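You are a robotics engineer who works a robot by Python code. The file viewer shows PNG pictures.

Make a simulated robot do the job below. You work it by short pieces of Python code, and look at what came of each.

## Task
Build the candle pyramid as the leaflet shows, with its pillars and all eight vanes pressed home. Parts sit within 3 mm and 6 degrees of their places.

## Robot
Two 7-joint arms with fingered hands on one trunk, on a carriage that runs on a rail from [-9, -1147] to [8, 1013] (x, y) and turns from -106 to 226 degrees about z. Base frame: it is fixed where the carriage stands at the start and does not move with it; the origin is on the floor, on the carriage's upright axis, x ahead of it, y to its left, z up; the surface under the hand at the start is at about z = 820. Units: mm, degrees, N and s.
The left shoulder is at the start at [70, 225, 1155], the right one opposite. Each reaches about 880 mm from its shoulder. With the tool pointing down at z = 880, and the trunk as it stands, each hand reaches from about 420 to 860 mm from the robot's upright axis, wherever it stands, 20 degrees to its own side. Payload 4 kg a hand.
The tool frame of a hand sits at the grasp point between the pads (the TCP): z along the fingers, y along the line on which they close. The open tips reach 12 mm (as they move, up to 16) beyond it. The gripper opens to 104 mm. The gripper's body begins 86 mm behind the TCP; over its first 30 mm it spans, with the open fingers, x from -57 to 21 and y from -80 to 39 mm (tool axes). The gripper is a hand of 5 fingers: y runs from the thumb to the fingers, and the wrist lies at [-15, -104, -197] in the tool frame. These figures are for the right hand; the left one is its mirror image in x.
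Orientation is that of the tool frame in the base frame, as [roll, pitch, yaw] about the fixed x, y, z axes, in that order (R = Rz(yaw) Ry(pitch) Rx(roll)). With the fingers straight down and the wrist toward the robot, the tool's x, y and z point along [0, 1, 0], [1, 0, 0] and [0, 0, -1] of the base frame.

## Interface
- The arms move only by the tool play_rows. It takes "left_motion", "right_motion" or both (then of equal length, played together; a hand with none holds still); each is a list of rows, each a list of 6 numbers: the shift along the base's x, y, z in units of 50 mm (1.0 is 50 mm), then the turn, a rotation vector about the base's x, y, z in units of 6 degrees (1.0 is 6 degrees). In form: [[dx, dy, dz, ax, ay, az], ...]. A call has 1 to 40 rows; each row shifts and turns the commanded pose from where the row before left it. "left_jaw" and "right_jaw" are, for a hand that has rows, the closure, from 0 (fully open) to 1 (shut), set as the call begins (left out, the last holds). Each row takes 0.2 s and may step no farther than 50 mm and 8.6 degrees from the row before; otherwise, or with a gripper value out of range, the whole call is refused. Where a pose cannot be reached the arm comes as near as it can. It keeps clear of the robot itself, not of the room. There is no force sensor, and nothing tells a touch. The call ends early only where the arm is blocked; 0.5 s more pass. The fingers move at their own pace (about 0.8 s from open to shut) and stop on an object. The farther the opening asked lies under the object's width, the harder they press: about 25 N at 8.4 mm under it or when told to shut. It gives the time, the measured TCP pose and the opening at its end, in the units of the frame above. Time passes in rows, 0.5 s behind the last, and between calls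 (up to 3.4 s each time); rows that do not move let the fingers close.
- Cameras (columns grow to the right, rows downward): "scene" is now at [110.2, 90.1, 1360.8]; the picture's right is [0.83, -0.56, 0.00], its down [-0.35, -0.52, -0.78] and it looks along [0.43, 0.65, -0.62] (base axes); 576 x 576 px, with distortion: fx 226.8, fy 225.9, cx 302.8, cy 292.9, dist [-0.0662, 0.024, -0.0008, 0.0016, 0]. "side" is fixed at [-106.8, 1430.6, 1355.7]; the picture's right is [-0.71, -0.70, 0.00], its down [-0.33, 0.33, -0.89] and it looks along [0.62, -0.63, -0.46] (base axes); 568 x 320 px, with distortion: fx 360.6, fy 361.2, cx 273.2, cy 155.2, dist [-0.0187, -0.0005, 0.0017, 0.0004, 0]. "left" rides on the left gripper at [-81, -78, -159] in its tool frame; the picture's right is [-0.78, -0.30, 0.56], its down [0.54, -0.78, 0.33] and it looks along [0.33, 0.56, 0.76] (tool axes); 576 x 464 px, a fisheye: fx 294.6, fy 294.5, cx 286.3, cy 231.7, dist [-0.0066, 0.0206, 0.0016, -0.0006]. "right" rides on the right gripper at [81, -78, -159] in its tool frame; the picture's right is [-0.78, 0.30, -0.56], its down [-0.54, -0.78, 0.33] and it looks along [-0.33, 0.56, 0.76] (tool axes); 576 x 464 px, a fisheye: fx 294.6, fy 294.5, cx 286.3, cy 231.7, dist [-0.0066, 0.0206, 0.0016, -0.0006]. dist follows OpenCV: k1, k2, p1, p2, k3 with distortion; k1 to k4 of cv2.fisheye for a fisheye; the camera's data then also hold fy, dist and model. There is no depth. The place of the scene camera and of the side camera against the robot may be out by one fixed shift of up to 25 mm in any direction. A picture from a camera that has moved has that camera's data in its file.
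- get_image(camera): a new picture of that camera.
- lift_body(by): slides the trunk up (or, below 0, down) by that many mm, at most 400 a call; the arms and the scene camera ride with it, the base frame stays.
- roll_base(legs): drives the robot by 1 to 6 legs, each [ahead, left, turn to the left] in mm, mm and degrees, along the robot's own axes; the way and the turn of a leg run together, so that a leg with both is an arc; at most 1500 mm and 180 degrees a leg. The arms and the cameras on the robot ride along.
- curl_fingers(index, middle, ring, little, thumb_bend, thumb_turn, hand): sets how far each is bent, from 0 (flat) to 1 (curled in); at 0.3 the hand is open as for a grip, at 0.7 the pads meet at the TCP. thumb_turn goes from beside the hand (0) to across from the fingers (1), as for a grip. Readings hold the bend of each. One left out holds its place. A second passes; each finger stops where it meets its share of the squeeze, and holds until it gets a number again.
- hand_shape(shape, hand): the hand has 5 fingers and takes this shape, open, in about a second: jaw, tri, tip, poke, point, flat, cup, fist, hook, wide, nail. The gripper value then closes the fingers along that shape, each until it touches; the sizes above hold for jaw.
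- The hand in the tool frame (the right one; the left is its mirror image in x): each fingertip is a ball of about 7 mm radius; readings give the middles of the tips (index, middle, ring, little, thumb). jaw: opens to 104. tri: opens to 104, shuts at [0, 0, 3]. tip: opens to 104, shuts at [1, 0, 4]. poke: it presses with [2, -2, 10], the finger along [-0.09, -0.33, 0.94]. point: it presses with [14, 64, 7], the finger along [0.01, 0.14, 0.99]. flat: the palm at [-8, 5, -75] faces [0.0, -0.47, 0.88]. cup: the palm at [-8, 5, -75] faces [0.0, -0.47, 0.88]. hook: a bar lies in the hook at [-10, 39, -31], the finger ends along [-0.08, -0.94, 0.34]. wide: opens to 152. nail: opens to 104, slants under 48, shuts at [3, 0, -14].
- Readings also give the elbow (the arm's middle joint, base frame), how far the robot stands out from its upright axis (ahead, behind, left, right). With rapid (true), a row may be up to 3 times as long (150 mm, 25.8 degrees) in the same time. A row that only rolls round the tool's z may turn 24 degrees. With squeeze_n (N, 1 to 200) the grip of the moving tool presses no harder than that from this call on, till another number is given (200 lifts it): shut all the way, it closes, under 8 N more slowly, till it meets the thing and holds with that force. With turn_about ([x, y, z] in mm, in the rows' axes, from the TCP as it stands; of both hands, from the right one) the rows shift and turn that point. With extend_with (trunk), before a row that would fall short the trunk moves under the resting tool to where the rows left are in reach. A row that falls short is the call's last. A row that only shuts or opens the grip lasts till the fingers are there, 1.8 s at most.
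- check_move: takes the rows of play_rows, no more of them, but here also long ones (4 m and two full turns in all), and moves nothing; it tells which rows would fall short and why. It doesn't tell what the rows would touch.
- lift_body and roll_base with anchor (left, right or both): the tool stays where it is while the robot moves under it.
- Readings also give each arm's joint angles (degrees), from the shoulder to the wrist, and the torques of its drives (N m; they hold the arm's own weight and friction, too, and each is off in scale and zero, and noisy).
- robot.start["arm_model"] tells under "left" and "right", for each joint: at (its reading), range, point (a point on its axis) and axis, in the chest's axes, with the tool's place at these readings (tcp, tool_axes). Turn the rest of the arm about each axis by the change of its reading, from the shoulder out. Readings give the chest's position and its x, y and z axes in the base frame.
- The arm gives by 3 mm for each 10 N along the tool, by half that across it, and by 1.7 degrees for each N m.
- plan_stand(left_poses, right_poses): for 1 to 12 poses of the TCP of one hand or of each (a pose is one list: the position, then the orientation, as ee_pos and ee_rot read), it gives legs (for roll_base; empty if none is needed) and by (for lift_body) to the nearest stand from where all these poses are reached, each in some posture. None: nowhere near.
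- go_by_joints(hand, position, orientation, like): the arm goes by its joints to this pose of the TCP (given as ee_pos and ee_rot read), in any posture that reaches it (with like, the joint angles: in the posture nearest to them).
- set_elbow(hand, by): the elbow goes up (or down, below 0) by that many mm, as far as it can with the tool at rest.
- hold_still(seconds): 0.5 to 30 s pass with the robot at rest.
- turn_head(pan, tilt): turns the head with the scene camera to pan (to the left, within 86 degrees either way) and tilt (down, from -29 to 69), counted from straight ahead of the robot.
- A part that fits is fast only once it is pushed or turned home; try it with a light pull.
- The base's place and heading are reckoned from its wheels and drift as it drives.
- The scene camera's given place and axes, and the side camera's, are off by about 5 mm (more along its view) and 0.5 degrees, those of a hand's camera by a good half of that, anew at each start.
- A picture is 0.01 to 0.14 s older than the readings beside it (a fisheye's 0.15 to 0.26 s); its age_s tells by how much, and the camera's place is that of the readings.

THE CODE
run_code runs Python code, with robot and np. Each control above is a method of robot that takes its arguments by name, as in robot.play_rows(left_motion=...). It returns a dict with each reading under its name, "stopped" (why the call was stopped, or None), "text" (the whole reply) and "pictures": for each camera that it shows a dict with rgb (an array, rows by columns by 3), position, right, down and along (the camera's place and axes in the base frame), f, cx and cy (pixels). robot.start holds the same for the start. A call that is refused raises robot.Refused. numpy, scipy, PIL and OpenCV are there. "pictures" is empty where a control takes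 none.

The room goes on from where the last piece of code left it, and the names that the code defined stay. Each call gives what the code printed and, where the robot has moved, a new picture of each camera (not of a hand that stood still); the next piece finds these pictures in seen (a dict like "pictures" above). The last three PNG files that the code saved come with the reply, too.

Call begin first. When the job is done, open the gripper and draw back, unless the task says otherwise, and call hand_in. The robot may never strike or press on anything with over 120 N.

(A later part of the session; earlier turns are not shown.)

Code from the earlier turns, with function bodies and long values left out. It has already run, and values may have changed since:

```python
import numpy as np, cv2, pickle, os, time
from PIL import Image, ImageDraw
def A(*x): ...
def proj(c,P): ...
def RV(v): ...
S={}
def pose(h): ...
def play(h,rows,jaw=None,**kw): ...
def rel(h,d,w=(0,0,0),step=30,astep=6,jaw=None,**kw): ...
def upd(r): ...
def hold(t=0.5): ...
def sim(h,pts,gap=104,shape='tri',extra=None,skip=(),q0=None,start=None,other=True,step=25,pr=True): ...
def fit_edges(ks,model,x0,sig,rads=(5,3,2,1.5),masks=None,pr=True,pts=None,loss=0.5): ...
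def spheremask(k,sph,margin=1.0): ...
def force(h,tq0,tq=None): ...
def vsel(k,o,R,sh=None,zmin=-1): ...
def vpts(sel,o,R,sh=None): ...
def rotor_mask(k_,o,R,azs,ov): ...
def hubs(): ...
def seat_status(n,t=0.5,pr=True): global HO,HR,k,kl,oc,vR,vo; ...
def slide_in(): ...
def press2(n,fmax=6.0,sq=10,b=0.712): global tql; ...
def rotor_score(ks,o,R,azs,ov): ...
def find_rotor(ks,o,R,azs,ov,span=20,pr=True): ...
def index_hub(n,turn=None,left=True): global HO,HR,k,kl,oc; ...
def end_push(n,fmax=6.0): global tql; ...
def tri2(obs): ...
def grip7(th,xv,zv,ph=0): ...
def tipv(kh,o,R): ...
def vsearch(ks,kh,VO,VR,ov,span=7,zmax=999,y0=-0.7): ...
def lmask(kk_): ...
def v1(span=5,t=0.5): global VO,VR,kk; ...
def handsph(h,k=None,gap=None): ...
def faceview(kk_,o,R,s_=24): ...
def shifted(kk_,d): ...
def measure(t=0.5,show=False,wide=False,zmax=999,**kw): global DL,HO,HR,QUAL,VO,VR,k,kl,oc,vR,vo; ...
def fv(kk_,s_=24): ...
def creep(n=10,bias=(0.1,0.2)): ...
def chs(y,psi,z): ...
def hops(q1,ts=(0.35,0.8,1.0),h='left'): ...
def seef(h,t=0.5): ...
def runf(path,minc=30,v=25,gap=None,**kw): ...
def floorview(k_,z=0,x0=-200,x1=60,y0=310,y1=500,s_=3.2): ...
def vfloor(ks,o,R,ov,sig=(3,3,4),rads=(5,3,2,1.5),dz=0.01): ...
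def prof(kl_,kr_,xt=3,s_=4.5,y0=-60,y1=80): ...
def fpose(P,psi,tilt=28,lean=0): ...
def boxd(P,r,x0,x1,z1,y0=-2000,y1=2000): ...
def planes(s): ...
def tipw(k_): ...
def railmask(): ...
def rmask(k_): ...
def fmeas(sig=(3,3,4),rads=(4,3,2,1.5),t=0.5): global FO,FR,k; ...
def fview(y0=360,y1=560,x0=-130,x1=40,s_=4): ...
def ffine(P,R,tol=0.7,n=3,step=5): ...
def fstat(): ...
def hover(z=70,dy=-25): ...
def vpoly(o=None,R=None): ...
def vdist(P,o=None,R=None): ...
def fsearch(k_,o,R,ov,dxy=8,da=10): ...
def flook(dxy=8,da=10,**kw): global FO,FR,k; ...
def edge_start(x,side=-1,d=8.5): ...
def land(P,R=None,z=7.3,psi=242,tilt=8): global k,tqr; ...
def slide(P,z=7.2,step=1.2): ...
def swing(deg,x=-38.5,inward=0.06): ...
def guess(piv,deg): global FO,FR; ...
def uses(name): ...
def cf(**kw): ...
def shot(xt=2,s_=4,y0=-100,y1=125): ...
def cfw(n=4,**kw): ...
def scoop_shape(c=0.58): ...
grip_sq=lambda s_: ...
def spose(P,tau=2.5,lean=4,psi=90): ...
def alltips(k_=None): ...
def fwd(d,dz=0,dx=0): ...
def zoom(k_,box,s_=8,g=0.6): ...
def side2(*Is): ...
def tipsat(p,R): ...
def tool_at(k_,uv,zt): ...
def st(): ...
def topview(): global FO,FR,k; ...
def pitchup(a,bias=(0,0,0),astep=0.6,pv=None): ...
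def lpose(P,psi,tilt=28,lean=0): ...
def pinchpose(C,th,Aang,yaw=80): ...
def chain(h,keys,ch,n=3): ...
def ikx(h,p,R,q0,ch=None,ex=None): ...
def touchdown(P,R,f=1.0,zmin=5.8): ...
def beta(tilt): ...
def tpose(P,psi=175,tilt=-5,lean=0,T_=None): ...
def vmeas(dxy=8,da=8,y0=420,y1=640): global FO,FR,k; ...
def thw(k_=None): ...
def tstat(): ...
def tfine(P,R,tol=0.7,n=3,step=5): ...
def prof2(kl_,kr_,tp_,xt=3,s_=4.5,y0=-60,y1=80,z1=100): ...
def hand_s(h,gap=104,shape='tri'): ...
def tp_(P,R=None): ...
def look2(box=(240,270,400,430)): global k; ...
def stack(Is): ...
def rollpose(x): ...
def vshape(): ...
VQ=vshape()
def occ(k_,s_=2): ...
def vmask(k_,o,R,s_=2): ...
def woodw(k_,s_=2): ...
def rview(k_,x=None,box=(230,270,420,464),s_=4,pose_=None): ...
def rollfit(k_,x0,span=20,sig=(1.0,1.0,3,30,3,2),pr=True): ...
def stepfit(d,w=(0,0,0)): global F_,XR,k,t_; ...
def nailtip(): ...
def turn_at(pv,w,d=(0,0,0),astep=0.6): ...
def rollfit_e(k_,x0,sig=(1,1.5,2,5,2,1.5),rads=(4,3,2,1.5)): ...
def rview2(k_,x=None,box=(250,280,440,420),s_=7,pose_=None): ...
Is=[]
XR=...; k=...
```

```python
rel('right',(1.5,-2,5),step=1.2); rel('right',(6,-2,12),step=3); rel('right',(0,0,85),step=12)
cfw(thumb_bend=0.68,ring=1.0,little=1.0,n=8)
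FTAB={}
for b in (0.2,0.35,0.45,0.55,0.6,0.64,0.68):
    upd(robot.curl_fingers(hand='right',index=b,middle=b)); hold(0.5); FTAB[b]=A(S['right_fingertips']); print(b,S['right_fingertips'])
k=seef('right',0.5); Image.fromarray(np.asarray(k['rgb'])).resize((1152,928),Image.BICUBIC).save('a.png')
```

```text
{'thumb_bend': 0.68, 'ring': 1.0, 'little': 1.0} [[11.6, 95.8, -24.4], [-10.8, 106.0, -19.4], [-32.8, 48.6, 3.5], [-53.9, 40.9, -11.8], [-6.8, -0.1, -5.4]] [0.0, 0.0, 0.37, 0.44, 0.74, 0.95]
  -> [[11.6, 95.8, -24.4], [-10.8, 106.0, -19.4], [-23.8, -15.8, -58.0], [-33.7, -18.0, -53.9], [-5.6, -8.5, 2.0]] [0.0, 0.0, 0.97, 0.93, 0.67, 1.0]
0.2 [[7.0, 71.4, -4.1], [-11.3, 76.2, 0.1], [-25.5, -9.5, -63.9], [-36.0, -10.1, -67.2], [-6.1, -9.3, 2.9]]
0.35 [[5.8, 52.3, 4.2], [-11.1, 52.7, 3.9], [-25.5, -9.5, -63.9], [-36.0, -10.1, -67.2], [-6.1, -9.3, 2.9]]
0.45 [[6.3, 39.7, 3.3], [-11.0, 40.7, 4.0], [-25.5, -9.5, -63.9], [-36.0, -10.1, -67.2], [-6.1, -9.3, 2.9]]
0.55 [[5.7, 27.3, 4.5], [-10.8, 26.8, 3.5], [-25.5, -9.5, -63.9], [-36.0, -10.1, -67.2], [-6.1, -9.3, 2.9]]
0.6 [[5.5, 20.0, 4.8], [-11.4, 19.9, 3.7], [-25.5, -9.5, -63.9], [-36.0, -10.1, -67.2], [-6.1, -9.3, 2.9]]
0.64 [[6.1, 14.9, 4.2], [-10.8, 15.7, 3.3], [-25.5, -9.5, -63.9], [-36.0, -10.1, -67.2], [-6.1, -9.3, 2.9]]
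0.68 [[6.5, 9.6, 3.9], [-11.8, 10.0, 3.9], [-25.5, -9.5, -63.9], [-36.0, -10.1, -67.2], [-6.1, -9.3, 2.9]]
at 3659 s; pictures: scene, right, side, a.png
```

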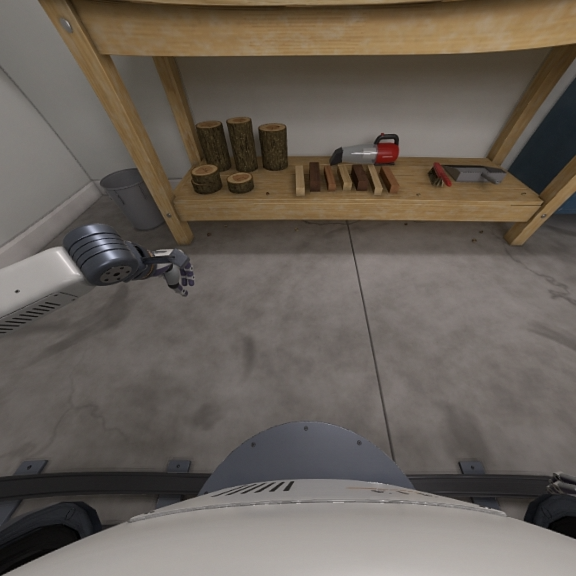

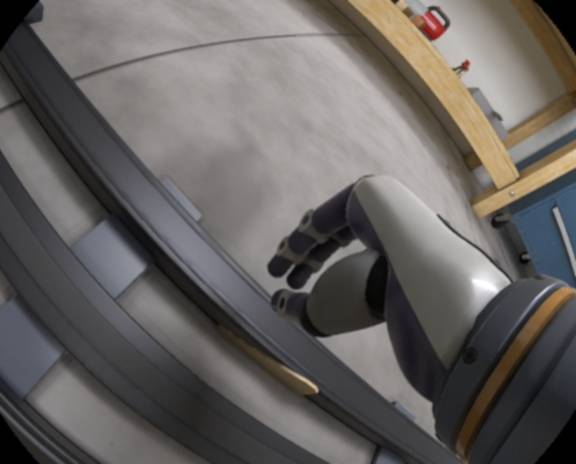

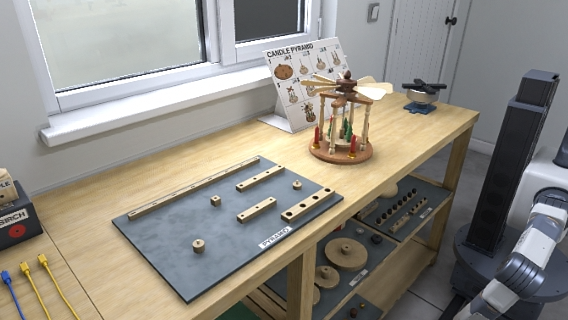

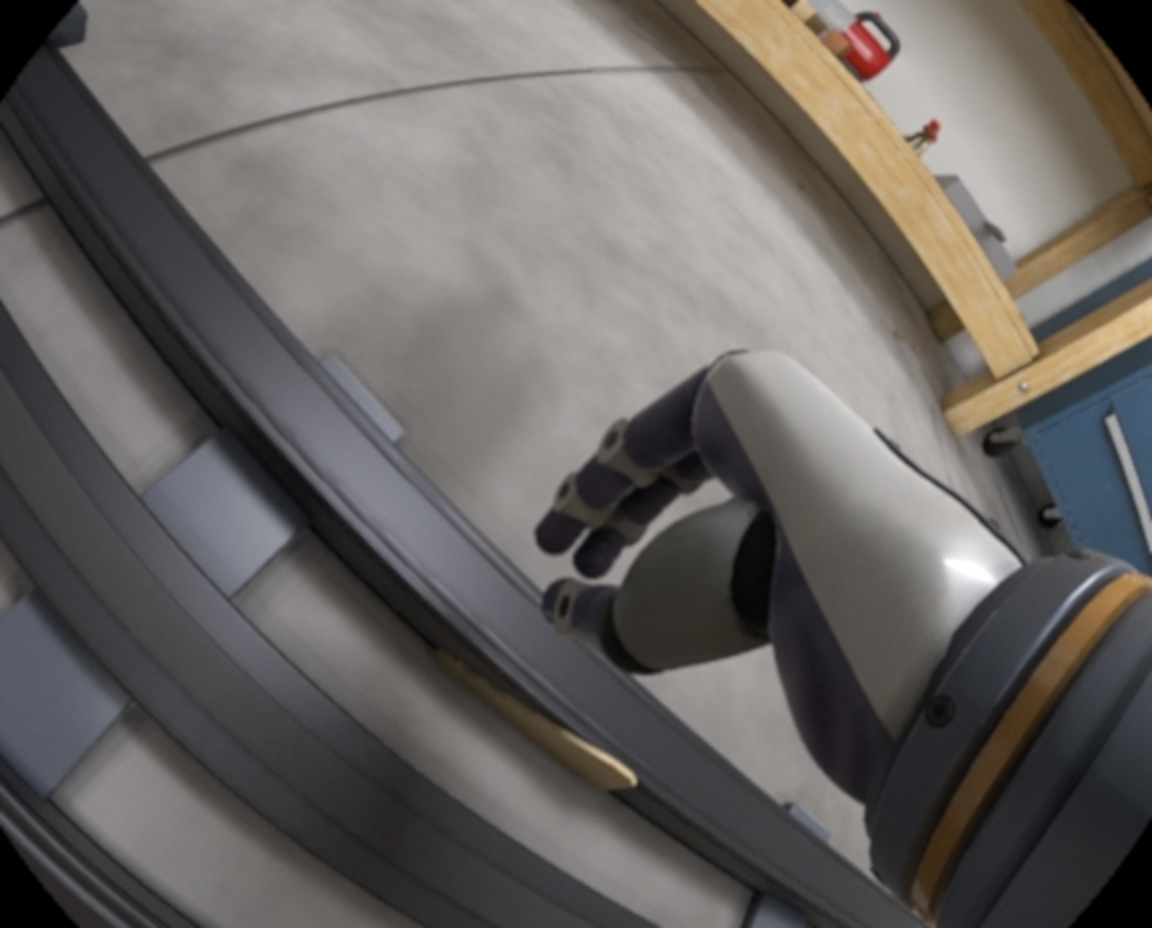

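```python
cfw(index=0.2,middle=0.2,n=6)
PSH={'right':'live'}; TT=A(S['right_fingertips'][4])
sim('right',[tpose(A(-60,520,90),180,-22),tpose(A(-64,520,10.5),180,-22),tpose(A(-70,520,10.5),180,-22),tpose(A(-70,520,41),180,-33)],gap=80)
RT=tpose(A(0,0,0),180,-22)[1]
runf([tp_(A(-97,430,100)),tp_(A(-97,430,60))],minc=4,pr=False)
k=tfine(A(-97,430,55),RT,n=1); tqr=list(S['right_joint torques'])
for i in range(9):
    rel('right',(0,0,-1.0),step=1); t_,F_=tstat()
    if F_[2]<-2: break
rel('right',(0,0,40),step=8)
```

```text
{'index': 0.2, 'middle': 0.2} [[5.7, 54.8, 4.3], [-10.7, 57.3, 8.3], [-25.5, -9.5, -63.9], [-36.0, -10.1, -67.2], [-6.1, -9.3, 2.9]] [0.32, 0.3, 1.0, 1.0, 0.69, 1.0]
  -> [[6.1, 72.3, -4.1], [-10.6, 76.6, 1.5], [-25.5, -9.5, -63.9], [-36.0, -10.1, -67.2], [-6.3, -9.3, 2.2]] [0.2, 0.2, 1.0, 1.0, 0.7, 1.0]
[-68. 514.  96.] q [  -8.   71. -116.   57.   99.   90.   16.] mg 25  elb [-51. 423. 500.] | thumb-rail 44; thumb-strip 65; fing-rail 76
[-72. 514.  16.] q [ -14.   52. -114.   26.  105.   85.   28.] mg 24  elb [-14. 363. 410.] | thumb-strip 3; thumb-floor 3; thumb-rail 7
[-78. 514.  16.] q [ -13.   52. -115.   27.  105.   85.   27.] mg 25  elb [-19. 367. 412.] | thumb-rail 0; thumb-floor 3; ring-rail 6
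[-77. 514.  48.] q [ -20.   46. -110.   13.  110.   94.   33.] mg 11  elb [ 15. 338. 393.] | thumb-rail 0; thumb-strip 14; thumb-floor 18
tfine 1 [-97.1 429.8  55.1] err [ 0.1  0.2 -0.1]
thumb [-96.6 429.3  54.7] F [0.2 0.1 0.1] [-6.3, -9.3, 2.2]
thumb [-96.3 429.1  53.4] F [ 0.2 -0.   0.1] [-6.3, -9.3, 2.2]
thumb [-96.  430.8  52.7] F [ 0.2 -0.   0.1] [-6.3, -9.3, 2.2]
thumb [-97.3 429.   51.5] F [ 0.1 -0.1 -0. ] [-6.3, -9.3, 2.2]
thumb [-97.1 429.7  50.3] F [-0.  -0.1 -0.2] [-6.3, -9.3, 2.2]
thumb [-97.2 418.9  51.1] F [ 0.  -0.1 -0.5] [4.9, -7.5, 0.9]
thumb [-100.2  418.    50.1] F [-0.  -0.  -0.1] [6.2, -5.9, 1.3]
thumb [-99.  417.4  49.9] F [ 0.1 -0.2 -0.5] [6.2, -5.9, 1.3]
thumb [-99.6 417.3  49.6] F [-0.6  0.1 -1.3] [6.2, -5.9, 1.3]
at 3677 s; pictures: scene, right, side
```

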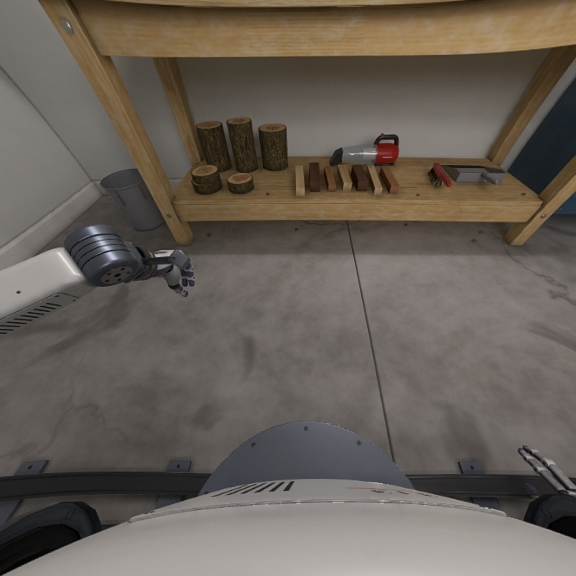

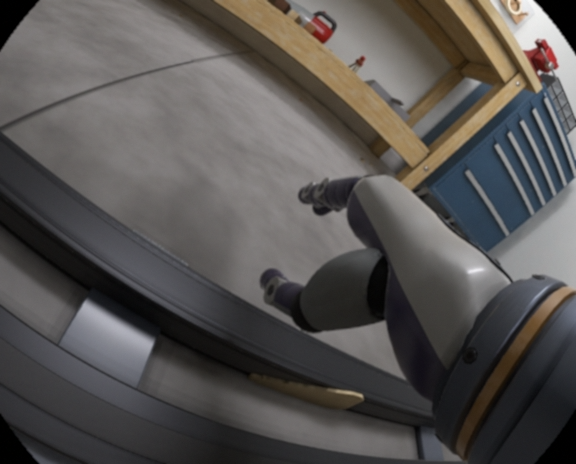

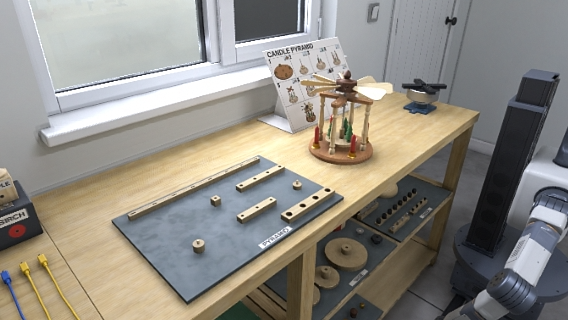

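```python
print(S['right_fingertips'],S['right_bend'])
cfw(thumb_bend=0.68,thumb_turn=1.0,n=4)
play('right',[[0]*6],None,squeeze_n=4); hold(0.5); print(S['right_fingertips'],S['right_bend'])
runf([tp_(A(-64,425,80)),tp_(A(-64,425,25))],minc=2.5,pr=False)
k=tfine(A(-68,425,25),RT,n=1); tqr=list(S['right_joint torques'])
for i in range(9):
    rel('right',(-1.2,0,0),step=1.2); t_,F_=tstat()
    if F_[0]<-3: break
```

```text
[[6.1, 72.3, -4.1], [-10.6, 76.6, 1.5], [-25.5, -9.5, -63.9], [-36.0, -10.1, -67.2], [7.2, -2.1, -0.1]] [0.2, 0.2, 1.0, 1.0, 0.74, 0.98]
{'thumb_bend': 0.68, 'thumb_turn': 1.0} [[6.1, 72.3, -4.1], [-10.6, 76.6, 1.5], [-25.5, -9.5, -63.9], [-36.0, -10.1, -67.2], [-0.2, -10.6, 4.0]] [0.2, 0.2, 1.0, 1.0, 0.7, 1.0]
  -> [[6.1, 72.3, -4.1], [-10.6, 76.6, 1.5], [-25.5, -9.5, -63.9], [-36.0, -10.1, -67.2], [-0.4, -10.2, 3.1]] [0.2, 0.2, 1.0, 1.0, 0.7, 1.0]
[[7.7, 72.1, -4.2], [-10.6, 76.6, 1.5], [-25.5, -9.5, -63.9], [-36.0, -10.1, -67.2], [0.2, -11.0, 3.1]] [0.21, 0.2, 1.0, 1.0, 0.69, 1.0]
tfine 1 [-69.  425.3  25.2] err [ 1.  -0.3 -0.2]
thumb [-68.6 425.5  24.7] F [-0.4  0.1 -0.2] [0.2, -10.0, 2.7]
thumb [-70.9 425.4  25.2] F [-0.3  0.  -0. ] [0.1, -8.7, 2.1]
thumb [-72.3 425.   24.9] F [-0.4  0.1  0.1] [0.1, -8.7, 2.1]
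thumb [-73.  424.5  24.9] F [-0.7  0.  -0.2] [0.1, -8.7, 2.1]
thumb [-73.5 425.5  24.2] F [-1.  -0.3  0.2] [0.3, -10.2, 2.1]
thumb [-73.9 425.   23.8] F [-3.3  0.3  0.8] [0.3, -10.2, 2.1]
at 3690 s; pictures: scene, right, side
```

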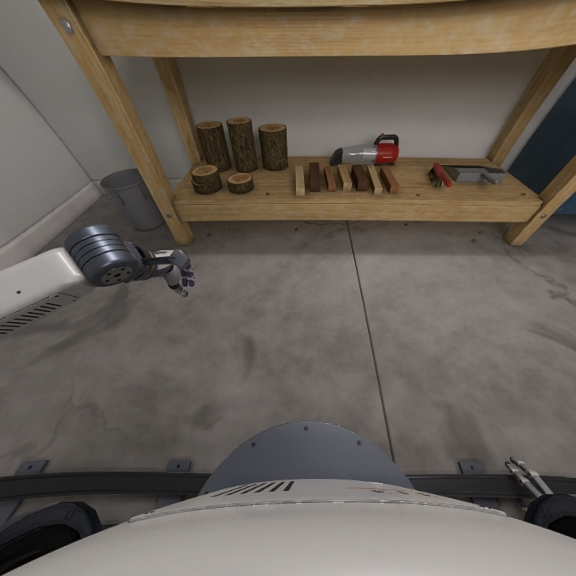

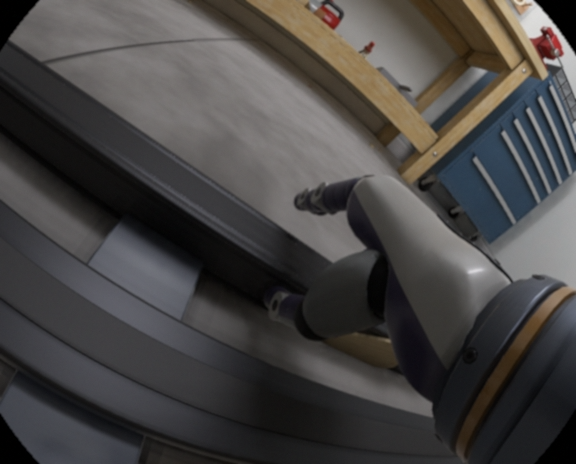

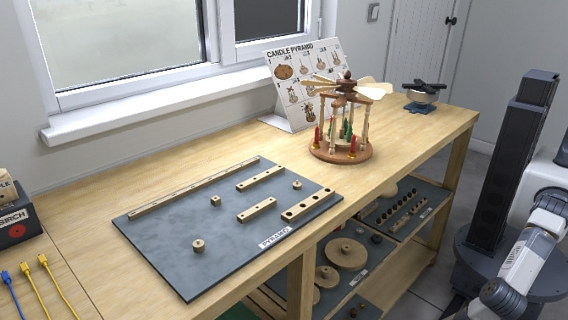

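```python
rel('right',(7,0,0),step=2); print(S['right_fingertips'][4])
runf([tp_(A(-62,425,62)),tp_(A(-62,518,62)),tp_(A(-64,518,20))],minc=2.5,pr=False)
k=tfine(A(-66,518,11.5),RT,n=2); tqr=list(S['right_joint torques'])
XR=rollfit_e(k,XR*A(1,1,1,1,0,0),sig=(1.5,1.5,1,2,0.3,1.0)); rview2(k,XR,box=(170,230,400,400),s_=6).save('a.png')
```

```text
[-0.4, -9.6, 1.8]
tfine 2 [-65.9 519.4  11.4] err [-0.1 -1.4  0.1]
fit [-0.51  0.68 -0.28  1.36  0.03  0.45] sd [0.89 0.31 0.59 1.18 0.29 0.8 ] n 36 med 0.17
edge fit [-77.7 460.3   1.3  90.5   0.    0.5]
at 3697 s; pictures: scene, right, side, a.png
```

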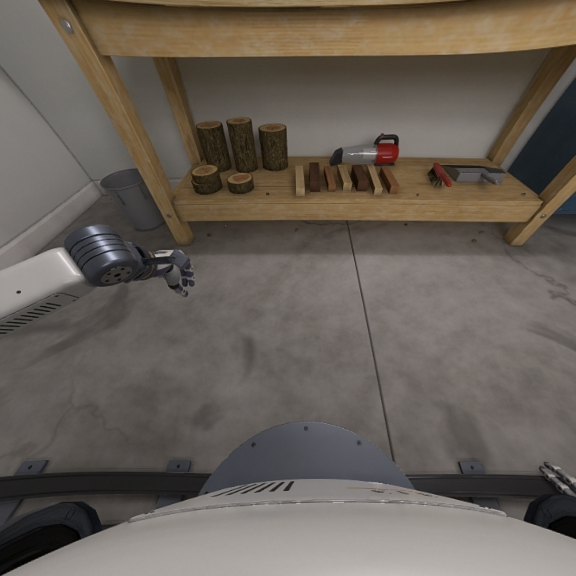

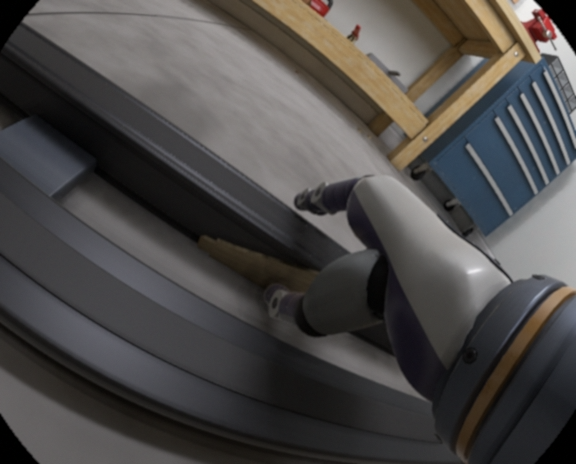

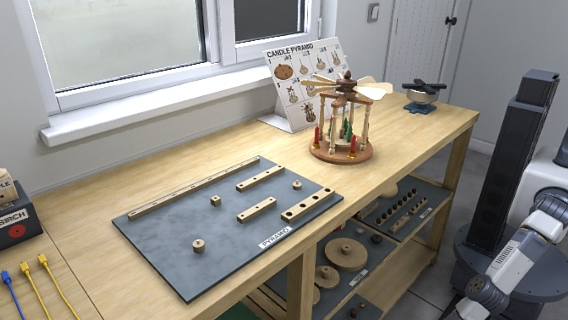

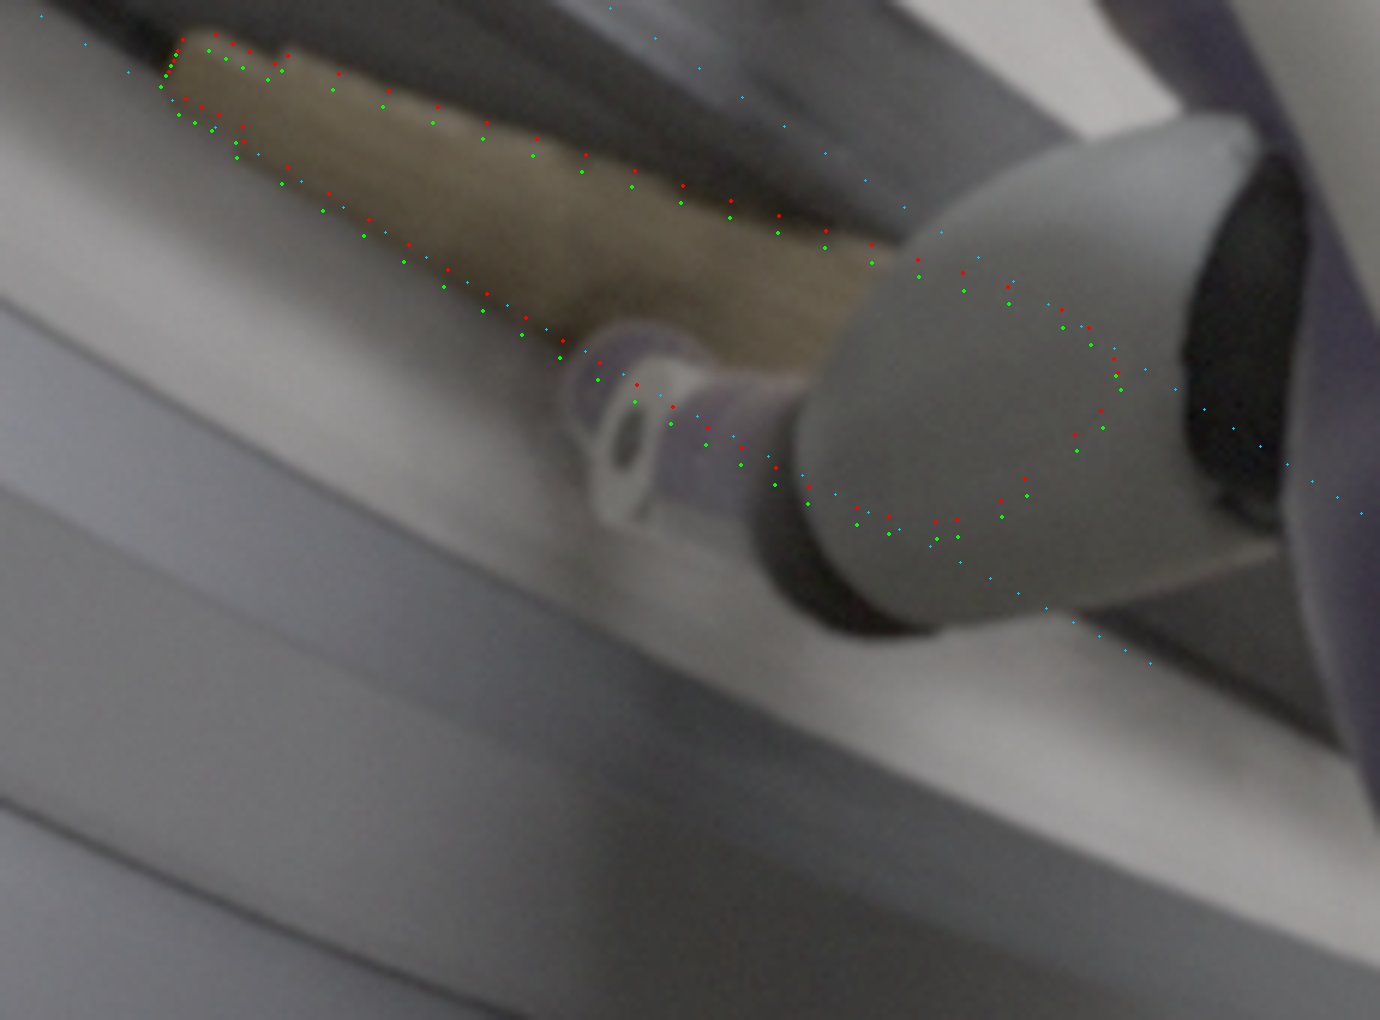

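```python
for i in range(9):
    rel('right',(-1.2,0,0),step=1.2); t_,F_=tstat()
    if F_[0]<-2.6: break
Is=[]; BX=(170,200,400,370)
def wallfit(dz=0):
    global k,XR
    k=seef('right',0); W=np.clip(woodw(k),-1,1)*occ(k); c=[]
    x0=XR.copy(); x0[[0,2,3]]=(-77.6,0,90)
    for z_ in np.arange(-3,dz+3.1,1.5):
        for p_ in (-6,-3,0,3,6):
            for y_ in (-3,0,3):
                x=x0+A(0,y_,0,0,p_,z_-np.radians(p_)*58); c.append((-(W*vmask(k,*rollpose(x))).sum(),list(x)))
    XR=rollfit_e(k,min(c)[1],sig=(0.4,2,0.5,1.5,3,3)); print('   bottom edge under the thumb %.1f'%(XR[5]+np.radians(XR[4])*(thw(k)[1]-XR[1]))); return rview2(k,XR,box=BX,s_=4)
Is.append(wallfit())
for j in range(2):
    rel('right',(0,0,3),step=1); t_,F_=tstat(); Is.append(wallfit(3))
side2(*Is[-2:]).save('a.png')
```

```text
thumb [-66.6 519.8  11.8] F [0.4 0.1 0.4] [-0.4, -9.6, 1.8]
thumb [-68.4 519.6  11.3] F [-0.1  0.1 -0. ] [-0.3, -10.3, 1.7]
thumb [-70.4 519.1  11.9] F [-0.5 -0.   1.1] [0.0, -8.8, 2.0]
thumb [-70.9 518.4  10.2] F [-2.5 -0.3  0.1] [0.4, -8.9, 2.3]
thumb [-70.2 519.5   8.7] F [-2.9  0.5 -1.8] [-1.0, -11.6, 3.6]
fit [ 0.    0.4   0.01 -0.36 -0.81  0.01] sd [0.4  1.4  0.49 1.24 0.7  0.53] n 34 med 0.13
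edge fit [-77.6 457.7   0.   89.6  -0.8   0.5]
   bottom edge under the thumb -0.4
thumb [-70.7 519.3  12.3] F [-2.8 -0.1  1.6] [-0.6, -11.1, 2.9]
fit [-0.    0.97 -0.03 -0.72 -0.36 -0.59] sd [0.4  0.95 0.49 1.19 0.78 0.56] n 30 med 0.15
edge fit [-77.6 455.6  -0.   89.3  -1.1  -0.1]
   bottom edge under the thumb -1.4
thumb [-70.5 518.8  15.7] F [-2.7 -0.2  1.8] [-0.6, -11.1, 2.9]
fit [ 0.02  0.53 -0.01 -0.15  0.05 -1.23] sd [0.4  1.46 0.49 1.27 0.77 0.6 ] n 32 med 0.18
edge fit [-77.6 456.2  -0.   89.9  -1.1   0.1]
   bottom edge under the thumb -1.0
at 3705 s; pictures: scene, right, side, a.png
```

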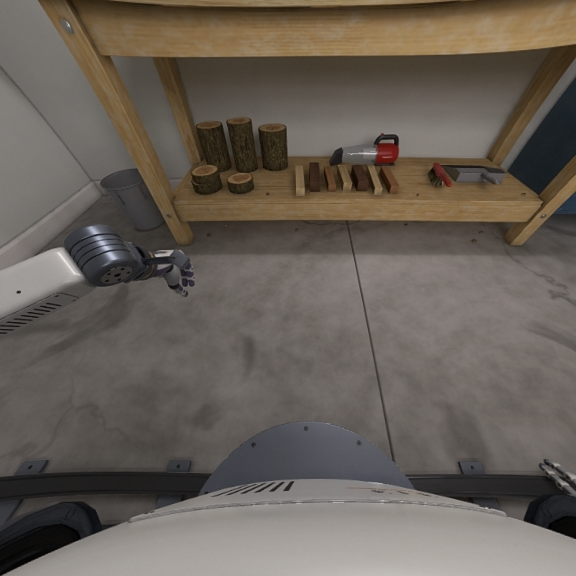

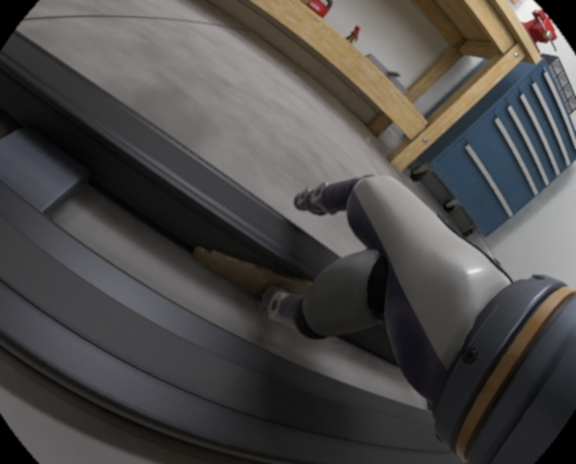

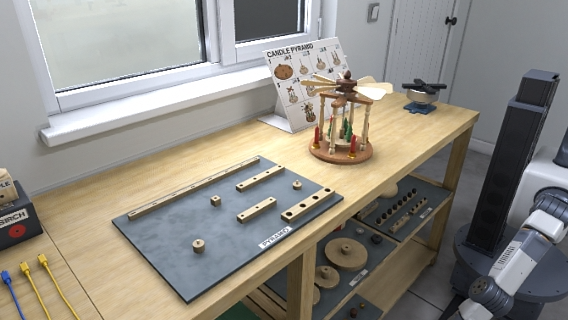

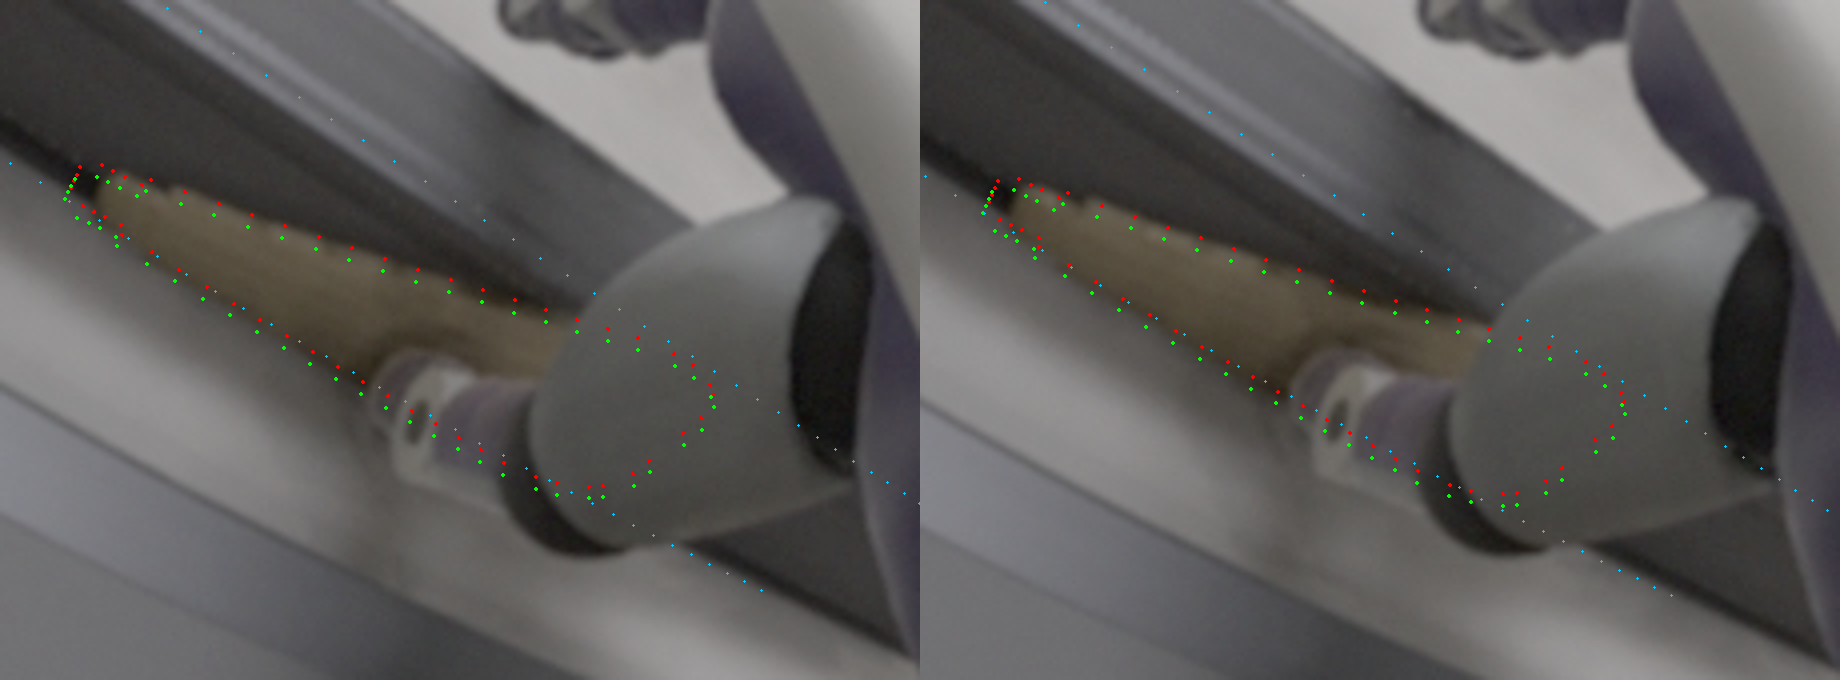

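```python
rel('right',(4,0,-0.5),step=0.8); rel('right',(3,0,5),step=2); rel('right',(2,0,65),step=10)
play('right',[[0]*6],None,squeeze_n=25)
cfw(index=0.675,middle=0.675,thumb_bend=0.68,n=8)
play('right',[[0]*6],None,squeeze_n=4); hold(1.0); print(S['right_fingertips'])
RT=tpose(A(0,0,0),180,-32)[1]
def ip_(P,R=None):
    R=RT if R is None else R; return A(P)-R@A(S['right_fingertips'][0]),R
sim('right',[ip_(A(-77,551,80)),ip_(A(-77,551,51)),ip_(A(-69,551,50)),ip_(A(-70.5,551,37))],gap=6)
print(tipsat(*ip_(A(-70.5,551,37))))
k=seef('right',0); XR=rollfit_e(k,(-77.6,460,0,90,0,0),sig=(1,2,1,2,0.5,0.7)); rview2(k,XR,box=(170,260,400,430),s_=6).save('a.png')
o_,R_=rollpose(XR); Q=VQ@R_.T+o_; print(np.round(Q[Q[:,2]>36][:,1:],1).tolist())
```

```text
{'index': 0.675, 'middle': 0.675, 'thumb_bend': 0.68} [[6.9, 18.6, 4.7], [-12.2, 26.9, 7.5], [-25.5, -9.5, -63.9], [-36.0, -10.1, -67.2], [0.4, -11.1, 3.3]] [0.6, 0.54, 1.0, 1.0, 0.68, 1.0]
  -> [[6.1, 11.9, 4.5], [-11.2, 11.5, 3.7], [-25.5, -9.5, -63.9], [-36.0, -10.1, -67.2], [0.4, -11.1, 3.3]] [0.67, 0.67, 1.0, 1.0, 0.68, 1.0]
[[6.1, 11.9, 4.5], [-11.2, 11.5, 3.7], [-25.5, -9.5, -63.9], [-36.0, -10.1, -67.2], [0.4, -11.1, 3.3]]
[-65. 557.  78.] q [ -22.   51. -106.   16.  107.   93.   36.] mg 14 err 10.1 elb [ 16. 360. 419.] | thumb-rail 27; fing-rail 31; thumb-strip 40
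[-65. 557.  49.] q [-25.  50. -80.  16.  84.  86.  34.] mg 14 err 27.0 elb [ 22. 354. 414.] | fing-rail 2; thumb-strip 14; thumb-rail 14
[-57. 557.  48.] q [-29.  49. -66.  16.  72.  85.  34.] mg 14 err 29.7 elb [ 30. 352. 416.] | fing-rail 5; thumb-strip 9; thumb-rail 22
[-58. 557.  35.] q [-30.  47. -51.  16.  59.  81.  34.] mg 14 err 37.1 elb [ 34. 347. 413.] | thumb-strip -1; fing-rail -1; thumb-floor 18
[[-70.5, 551.0, 37.0], [-69.7, 568.3, 37.5], [-50.4, 556.7, 25.8]]
fit [0.11 0.67 1.39 2.08 0.02 0.33] sd [0.55 0.55 0.43 1.   0.42 0.59] n 43 med 0.22
edge fit [-77.5 460.7   1.4  92.1   0.    0.3]
[[566.3, 40.3], [564.0, 41.6], [558.0, 43.1], [553.6, 42.9], [546.3, 41.4], [541.2, 39.6], [536.1, 37.8]]
at 3714 s; pictures: scene, right, side, a.png
```

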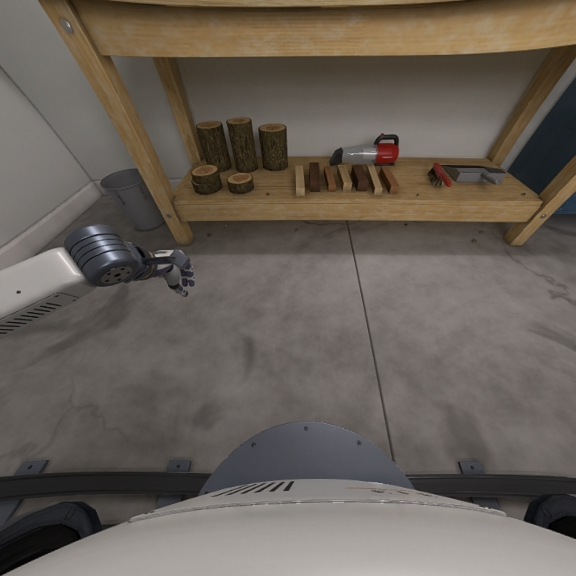

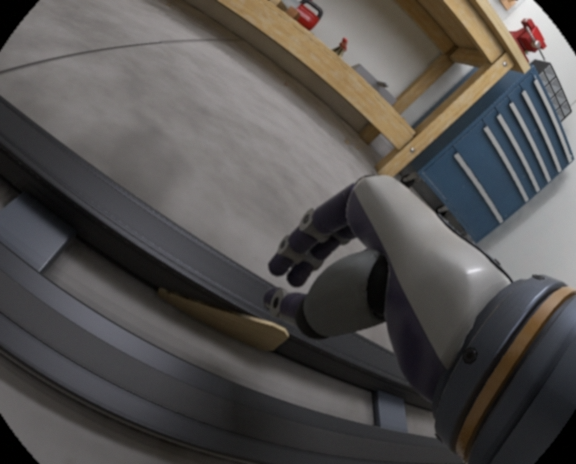

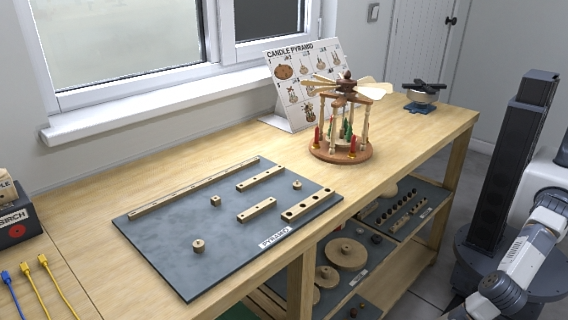

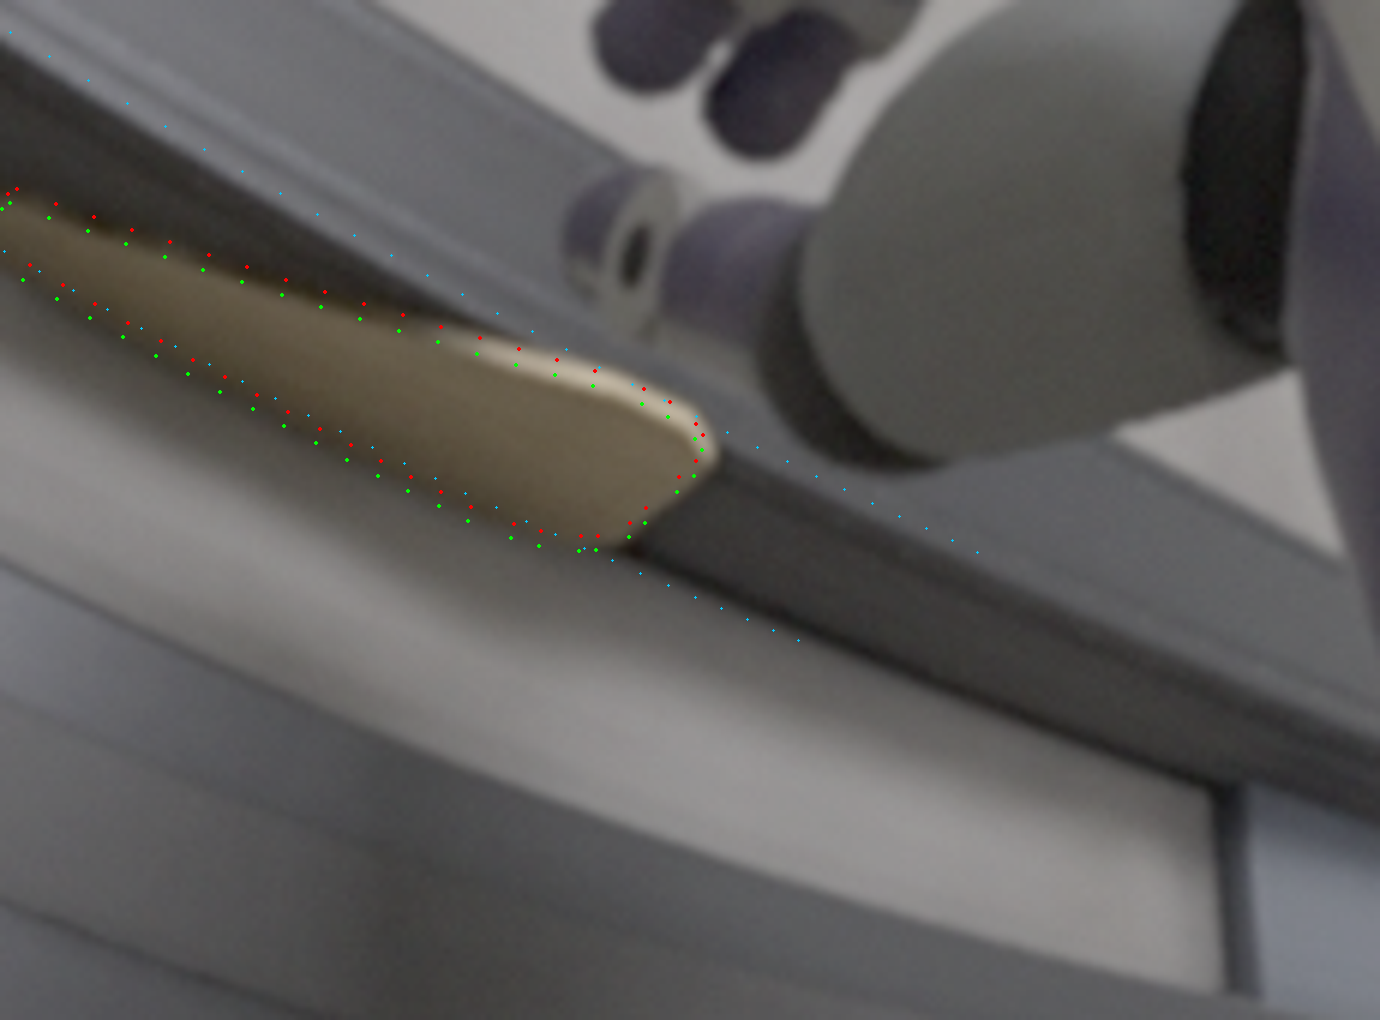

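```python
rel('right',(0,-40,30),step=10)
print(S['robot x, y, heading'],np.round(pose('right')[0],1),S['chest'] if 'chest' in S else '')
r=upd(robot.roll_base(legs=[[0,-60,0]])); print(r.get('stopped'),S['robot x, y, heading'],np.round(pose('right')[0],1))
play('right',[[0]*6],None,squeeze_n=25)
cfw(index=0.69,middle=0.69,thumb_bend=0.69,n=4)
play('right',[[0]*6],None,squeeze_n=4); hold(1.0); print(S['right_fingertips'])
sim('right',[ip_(A(-77,548,80)),ip_(A(-77,548,51)),ip_(A(-69,548,50)),ip_(A(-70.5,548,37))],gap=6)
print(tipsat(*ip_(A(-70.5,548,37))))
```

```text
[0.2, -117.7, -179.2] [-71.  478.9 124. ] 
None [3.0, -57.2, -179.4] [-69.3 538.  122.9]
{'index': 0.69, 'middle': 0.69, 'thumb_bend': 0.69} [[5.8, 8.1, 3.4], [-10.5, 7.9, 4.2], [-25.5, -9.5, -63.9], [-36.0, -10.1, -67.2], [-0.6, -10.3, 3.6]] [0.69, 0.69, 1.0, 1.0, 0.68, 1.0]
  -> [[5.8, 8.1, 3.4], [-10.5, 7.9, 4.2], [-25.5, -9.5, -63.9], [-36.0, -10.1, -67.2], [-0.6, -10.3, 3.6]] [0.69, 0.69, 1.0, 1.0, 0.68, 1.0]
[[5.8, 8.1, 3.4], [-10.5, 7.9, 4.2], [-25.5, -9.5, -63.9], [-36.0, -10.1, -67.2], [-0.6, -10.3, 3.6]]
[-68. 554.  79.] q [ -12.   60. -117.   46.  107.  100.   18.] mg 15  elb [-29. 455. 448.] | thumb-rail 25; fing-rail 30; thumb-strip 43
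[-68. 554.  50.] q [ -15.   53. -116.   33.  110.   98.   23.] mg 16  elb [-11. 429. 416.] | fing-rail 1; thumb-rail 9; thumb-strip 17
[-60. 554.  49.] q [ -17.   51. -115.   30.  111.   98.   24.] mg 17  elb [ -3. 423. 412.] | fing-rail 4; thumb-strip 12; thumb-rail 17
[-62. 554.  36.] q [ -19.   46. -114.   20.  112.   96.   28.] mg 18  elb [ 11. 403. 394.] | fing-rail -1; thumb-strip 3; thumb-rail 15
[[-70.5, 548.0, 37.0], [-70.8, 564.3, 36.2], [-55.0, 554.4, 27.1]]
at 3720 s; pictures: scene, right, left, side
```

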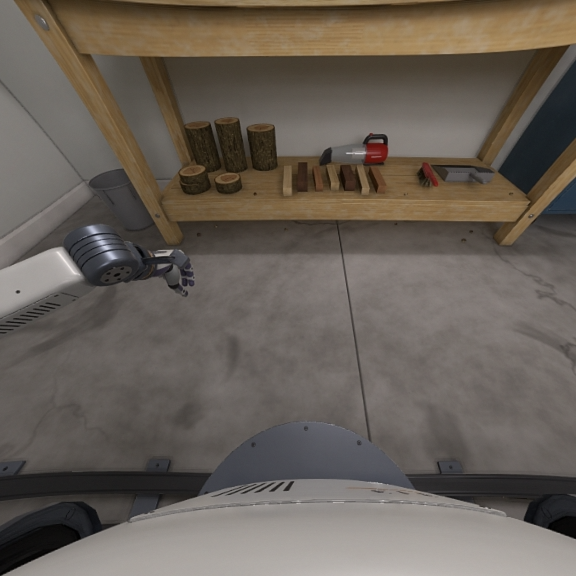

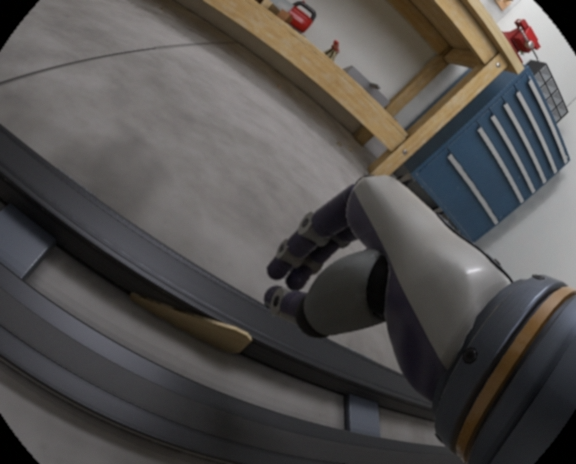

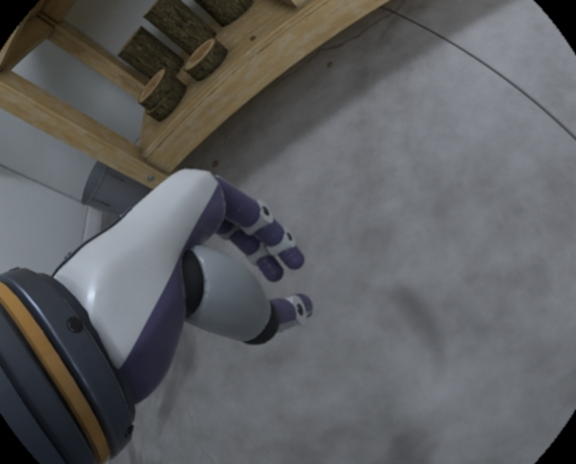

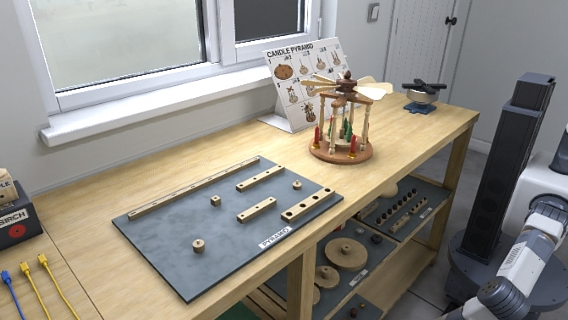

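```python
def iw(k_=None):
    k_=k_ or seef('right',0); return k_['p']+k_['R']@A(S['right_fingertips'][0])
def istat():
    k_=seef('right'); F=force('right',tqr); T_=A(S['right_fingertips'])[[0,1,4]]
    print('idx/mid/thumb',np.round(T_@k_['R'].T+k_['p'],1).tolist(),'F',np.round(F,1),T_[:,1]); return iw(k_),F
runf([ip_(A(-85,425,100)),ip_(A(-85,425,58))],minc=4,pr=False)
k=ffine(A(-85,425,54),RT,n=1); tqr=list(S['right_joint torques'])
for i in range(7):
    rel('right',(0,0,-1.0),step=1); t_,F_=istat()
    if F_[2]<-1.5: break
rel('right',(0,0,6),step=2); rel('right',(20,0,0),step=4)
k=ffine(A(-65,425,37.5),RT,n=2,step=4); tqr=list(S['right_joint torques'])
for i in range(8):
    rel('right',(-1.0,0,0),step=1); t_,F_=istat()
    if F_[0]<-1.5: break
rel('right',(4,0,0),step=2); rel('right',(2,0,30),step=5)
```

```text
Traceback (most recent call last):
  File "code510", line 6, in <module>
    runf([ip_(A(-85,425,100)),ip_(A(-85,425,58))],minc=4,pr=False)
    ~~~~^^^^^^^^^^^^^^^^^^^^^^^^^^^^^^^^^^^^^^^^^^^^^^^^^^^^^^^^^^
  File "code383", line 1, in runf
    def runf(path,minc=30,v=25,gap=None,**kw): return run('right',path,minc=minc,v=v,gap=gap,**kw)
                                                      ~~~^^^^^^^^^^^^^^^^^^^^^^^^^^^^^^^^^^^^^^^^^
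  File "code282", line 6, in run
    if w<minc: raise RuntimeError('clearance %.1f'%w)
               ^^^^^^^^^^^^^^^^^^^^^^^^^^^^^^^^^^^^^^
RuntimeError: clearance 2.9
at 3720 s; pictures: scene, side
```

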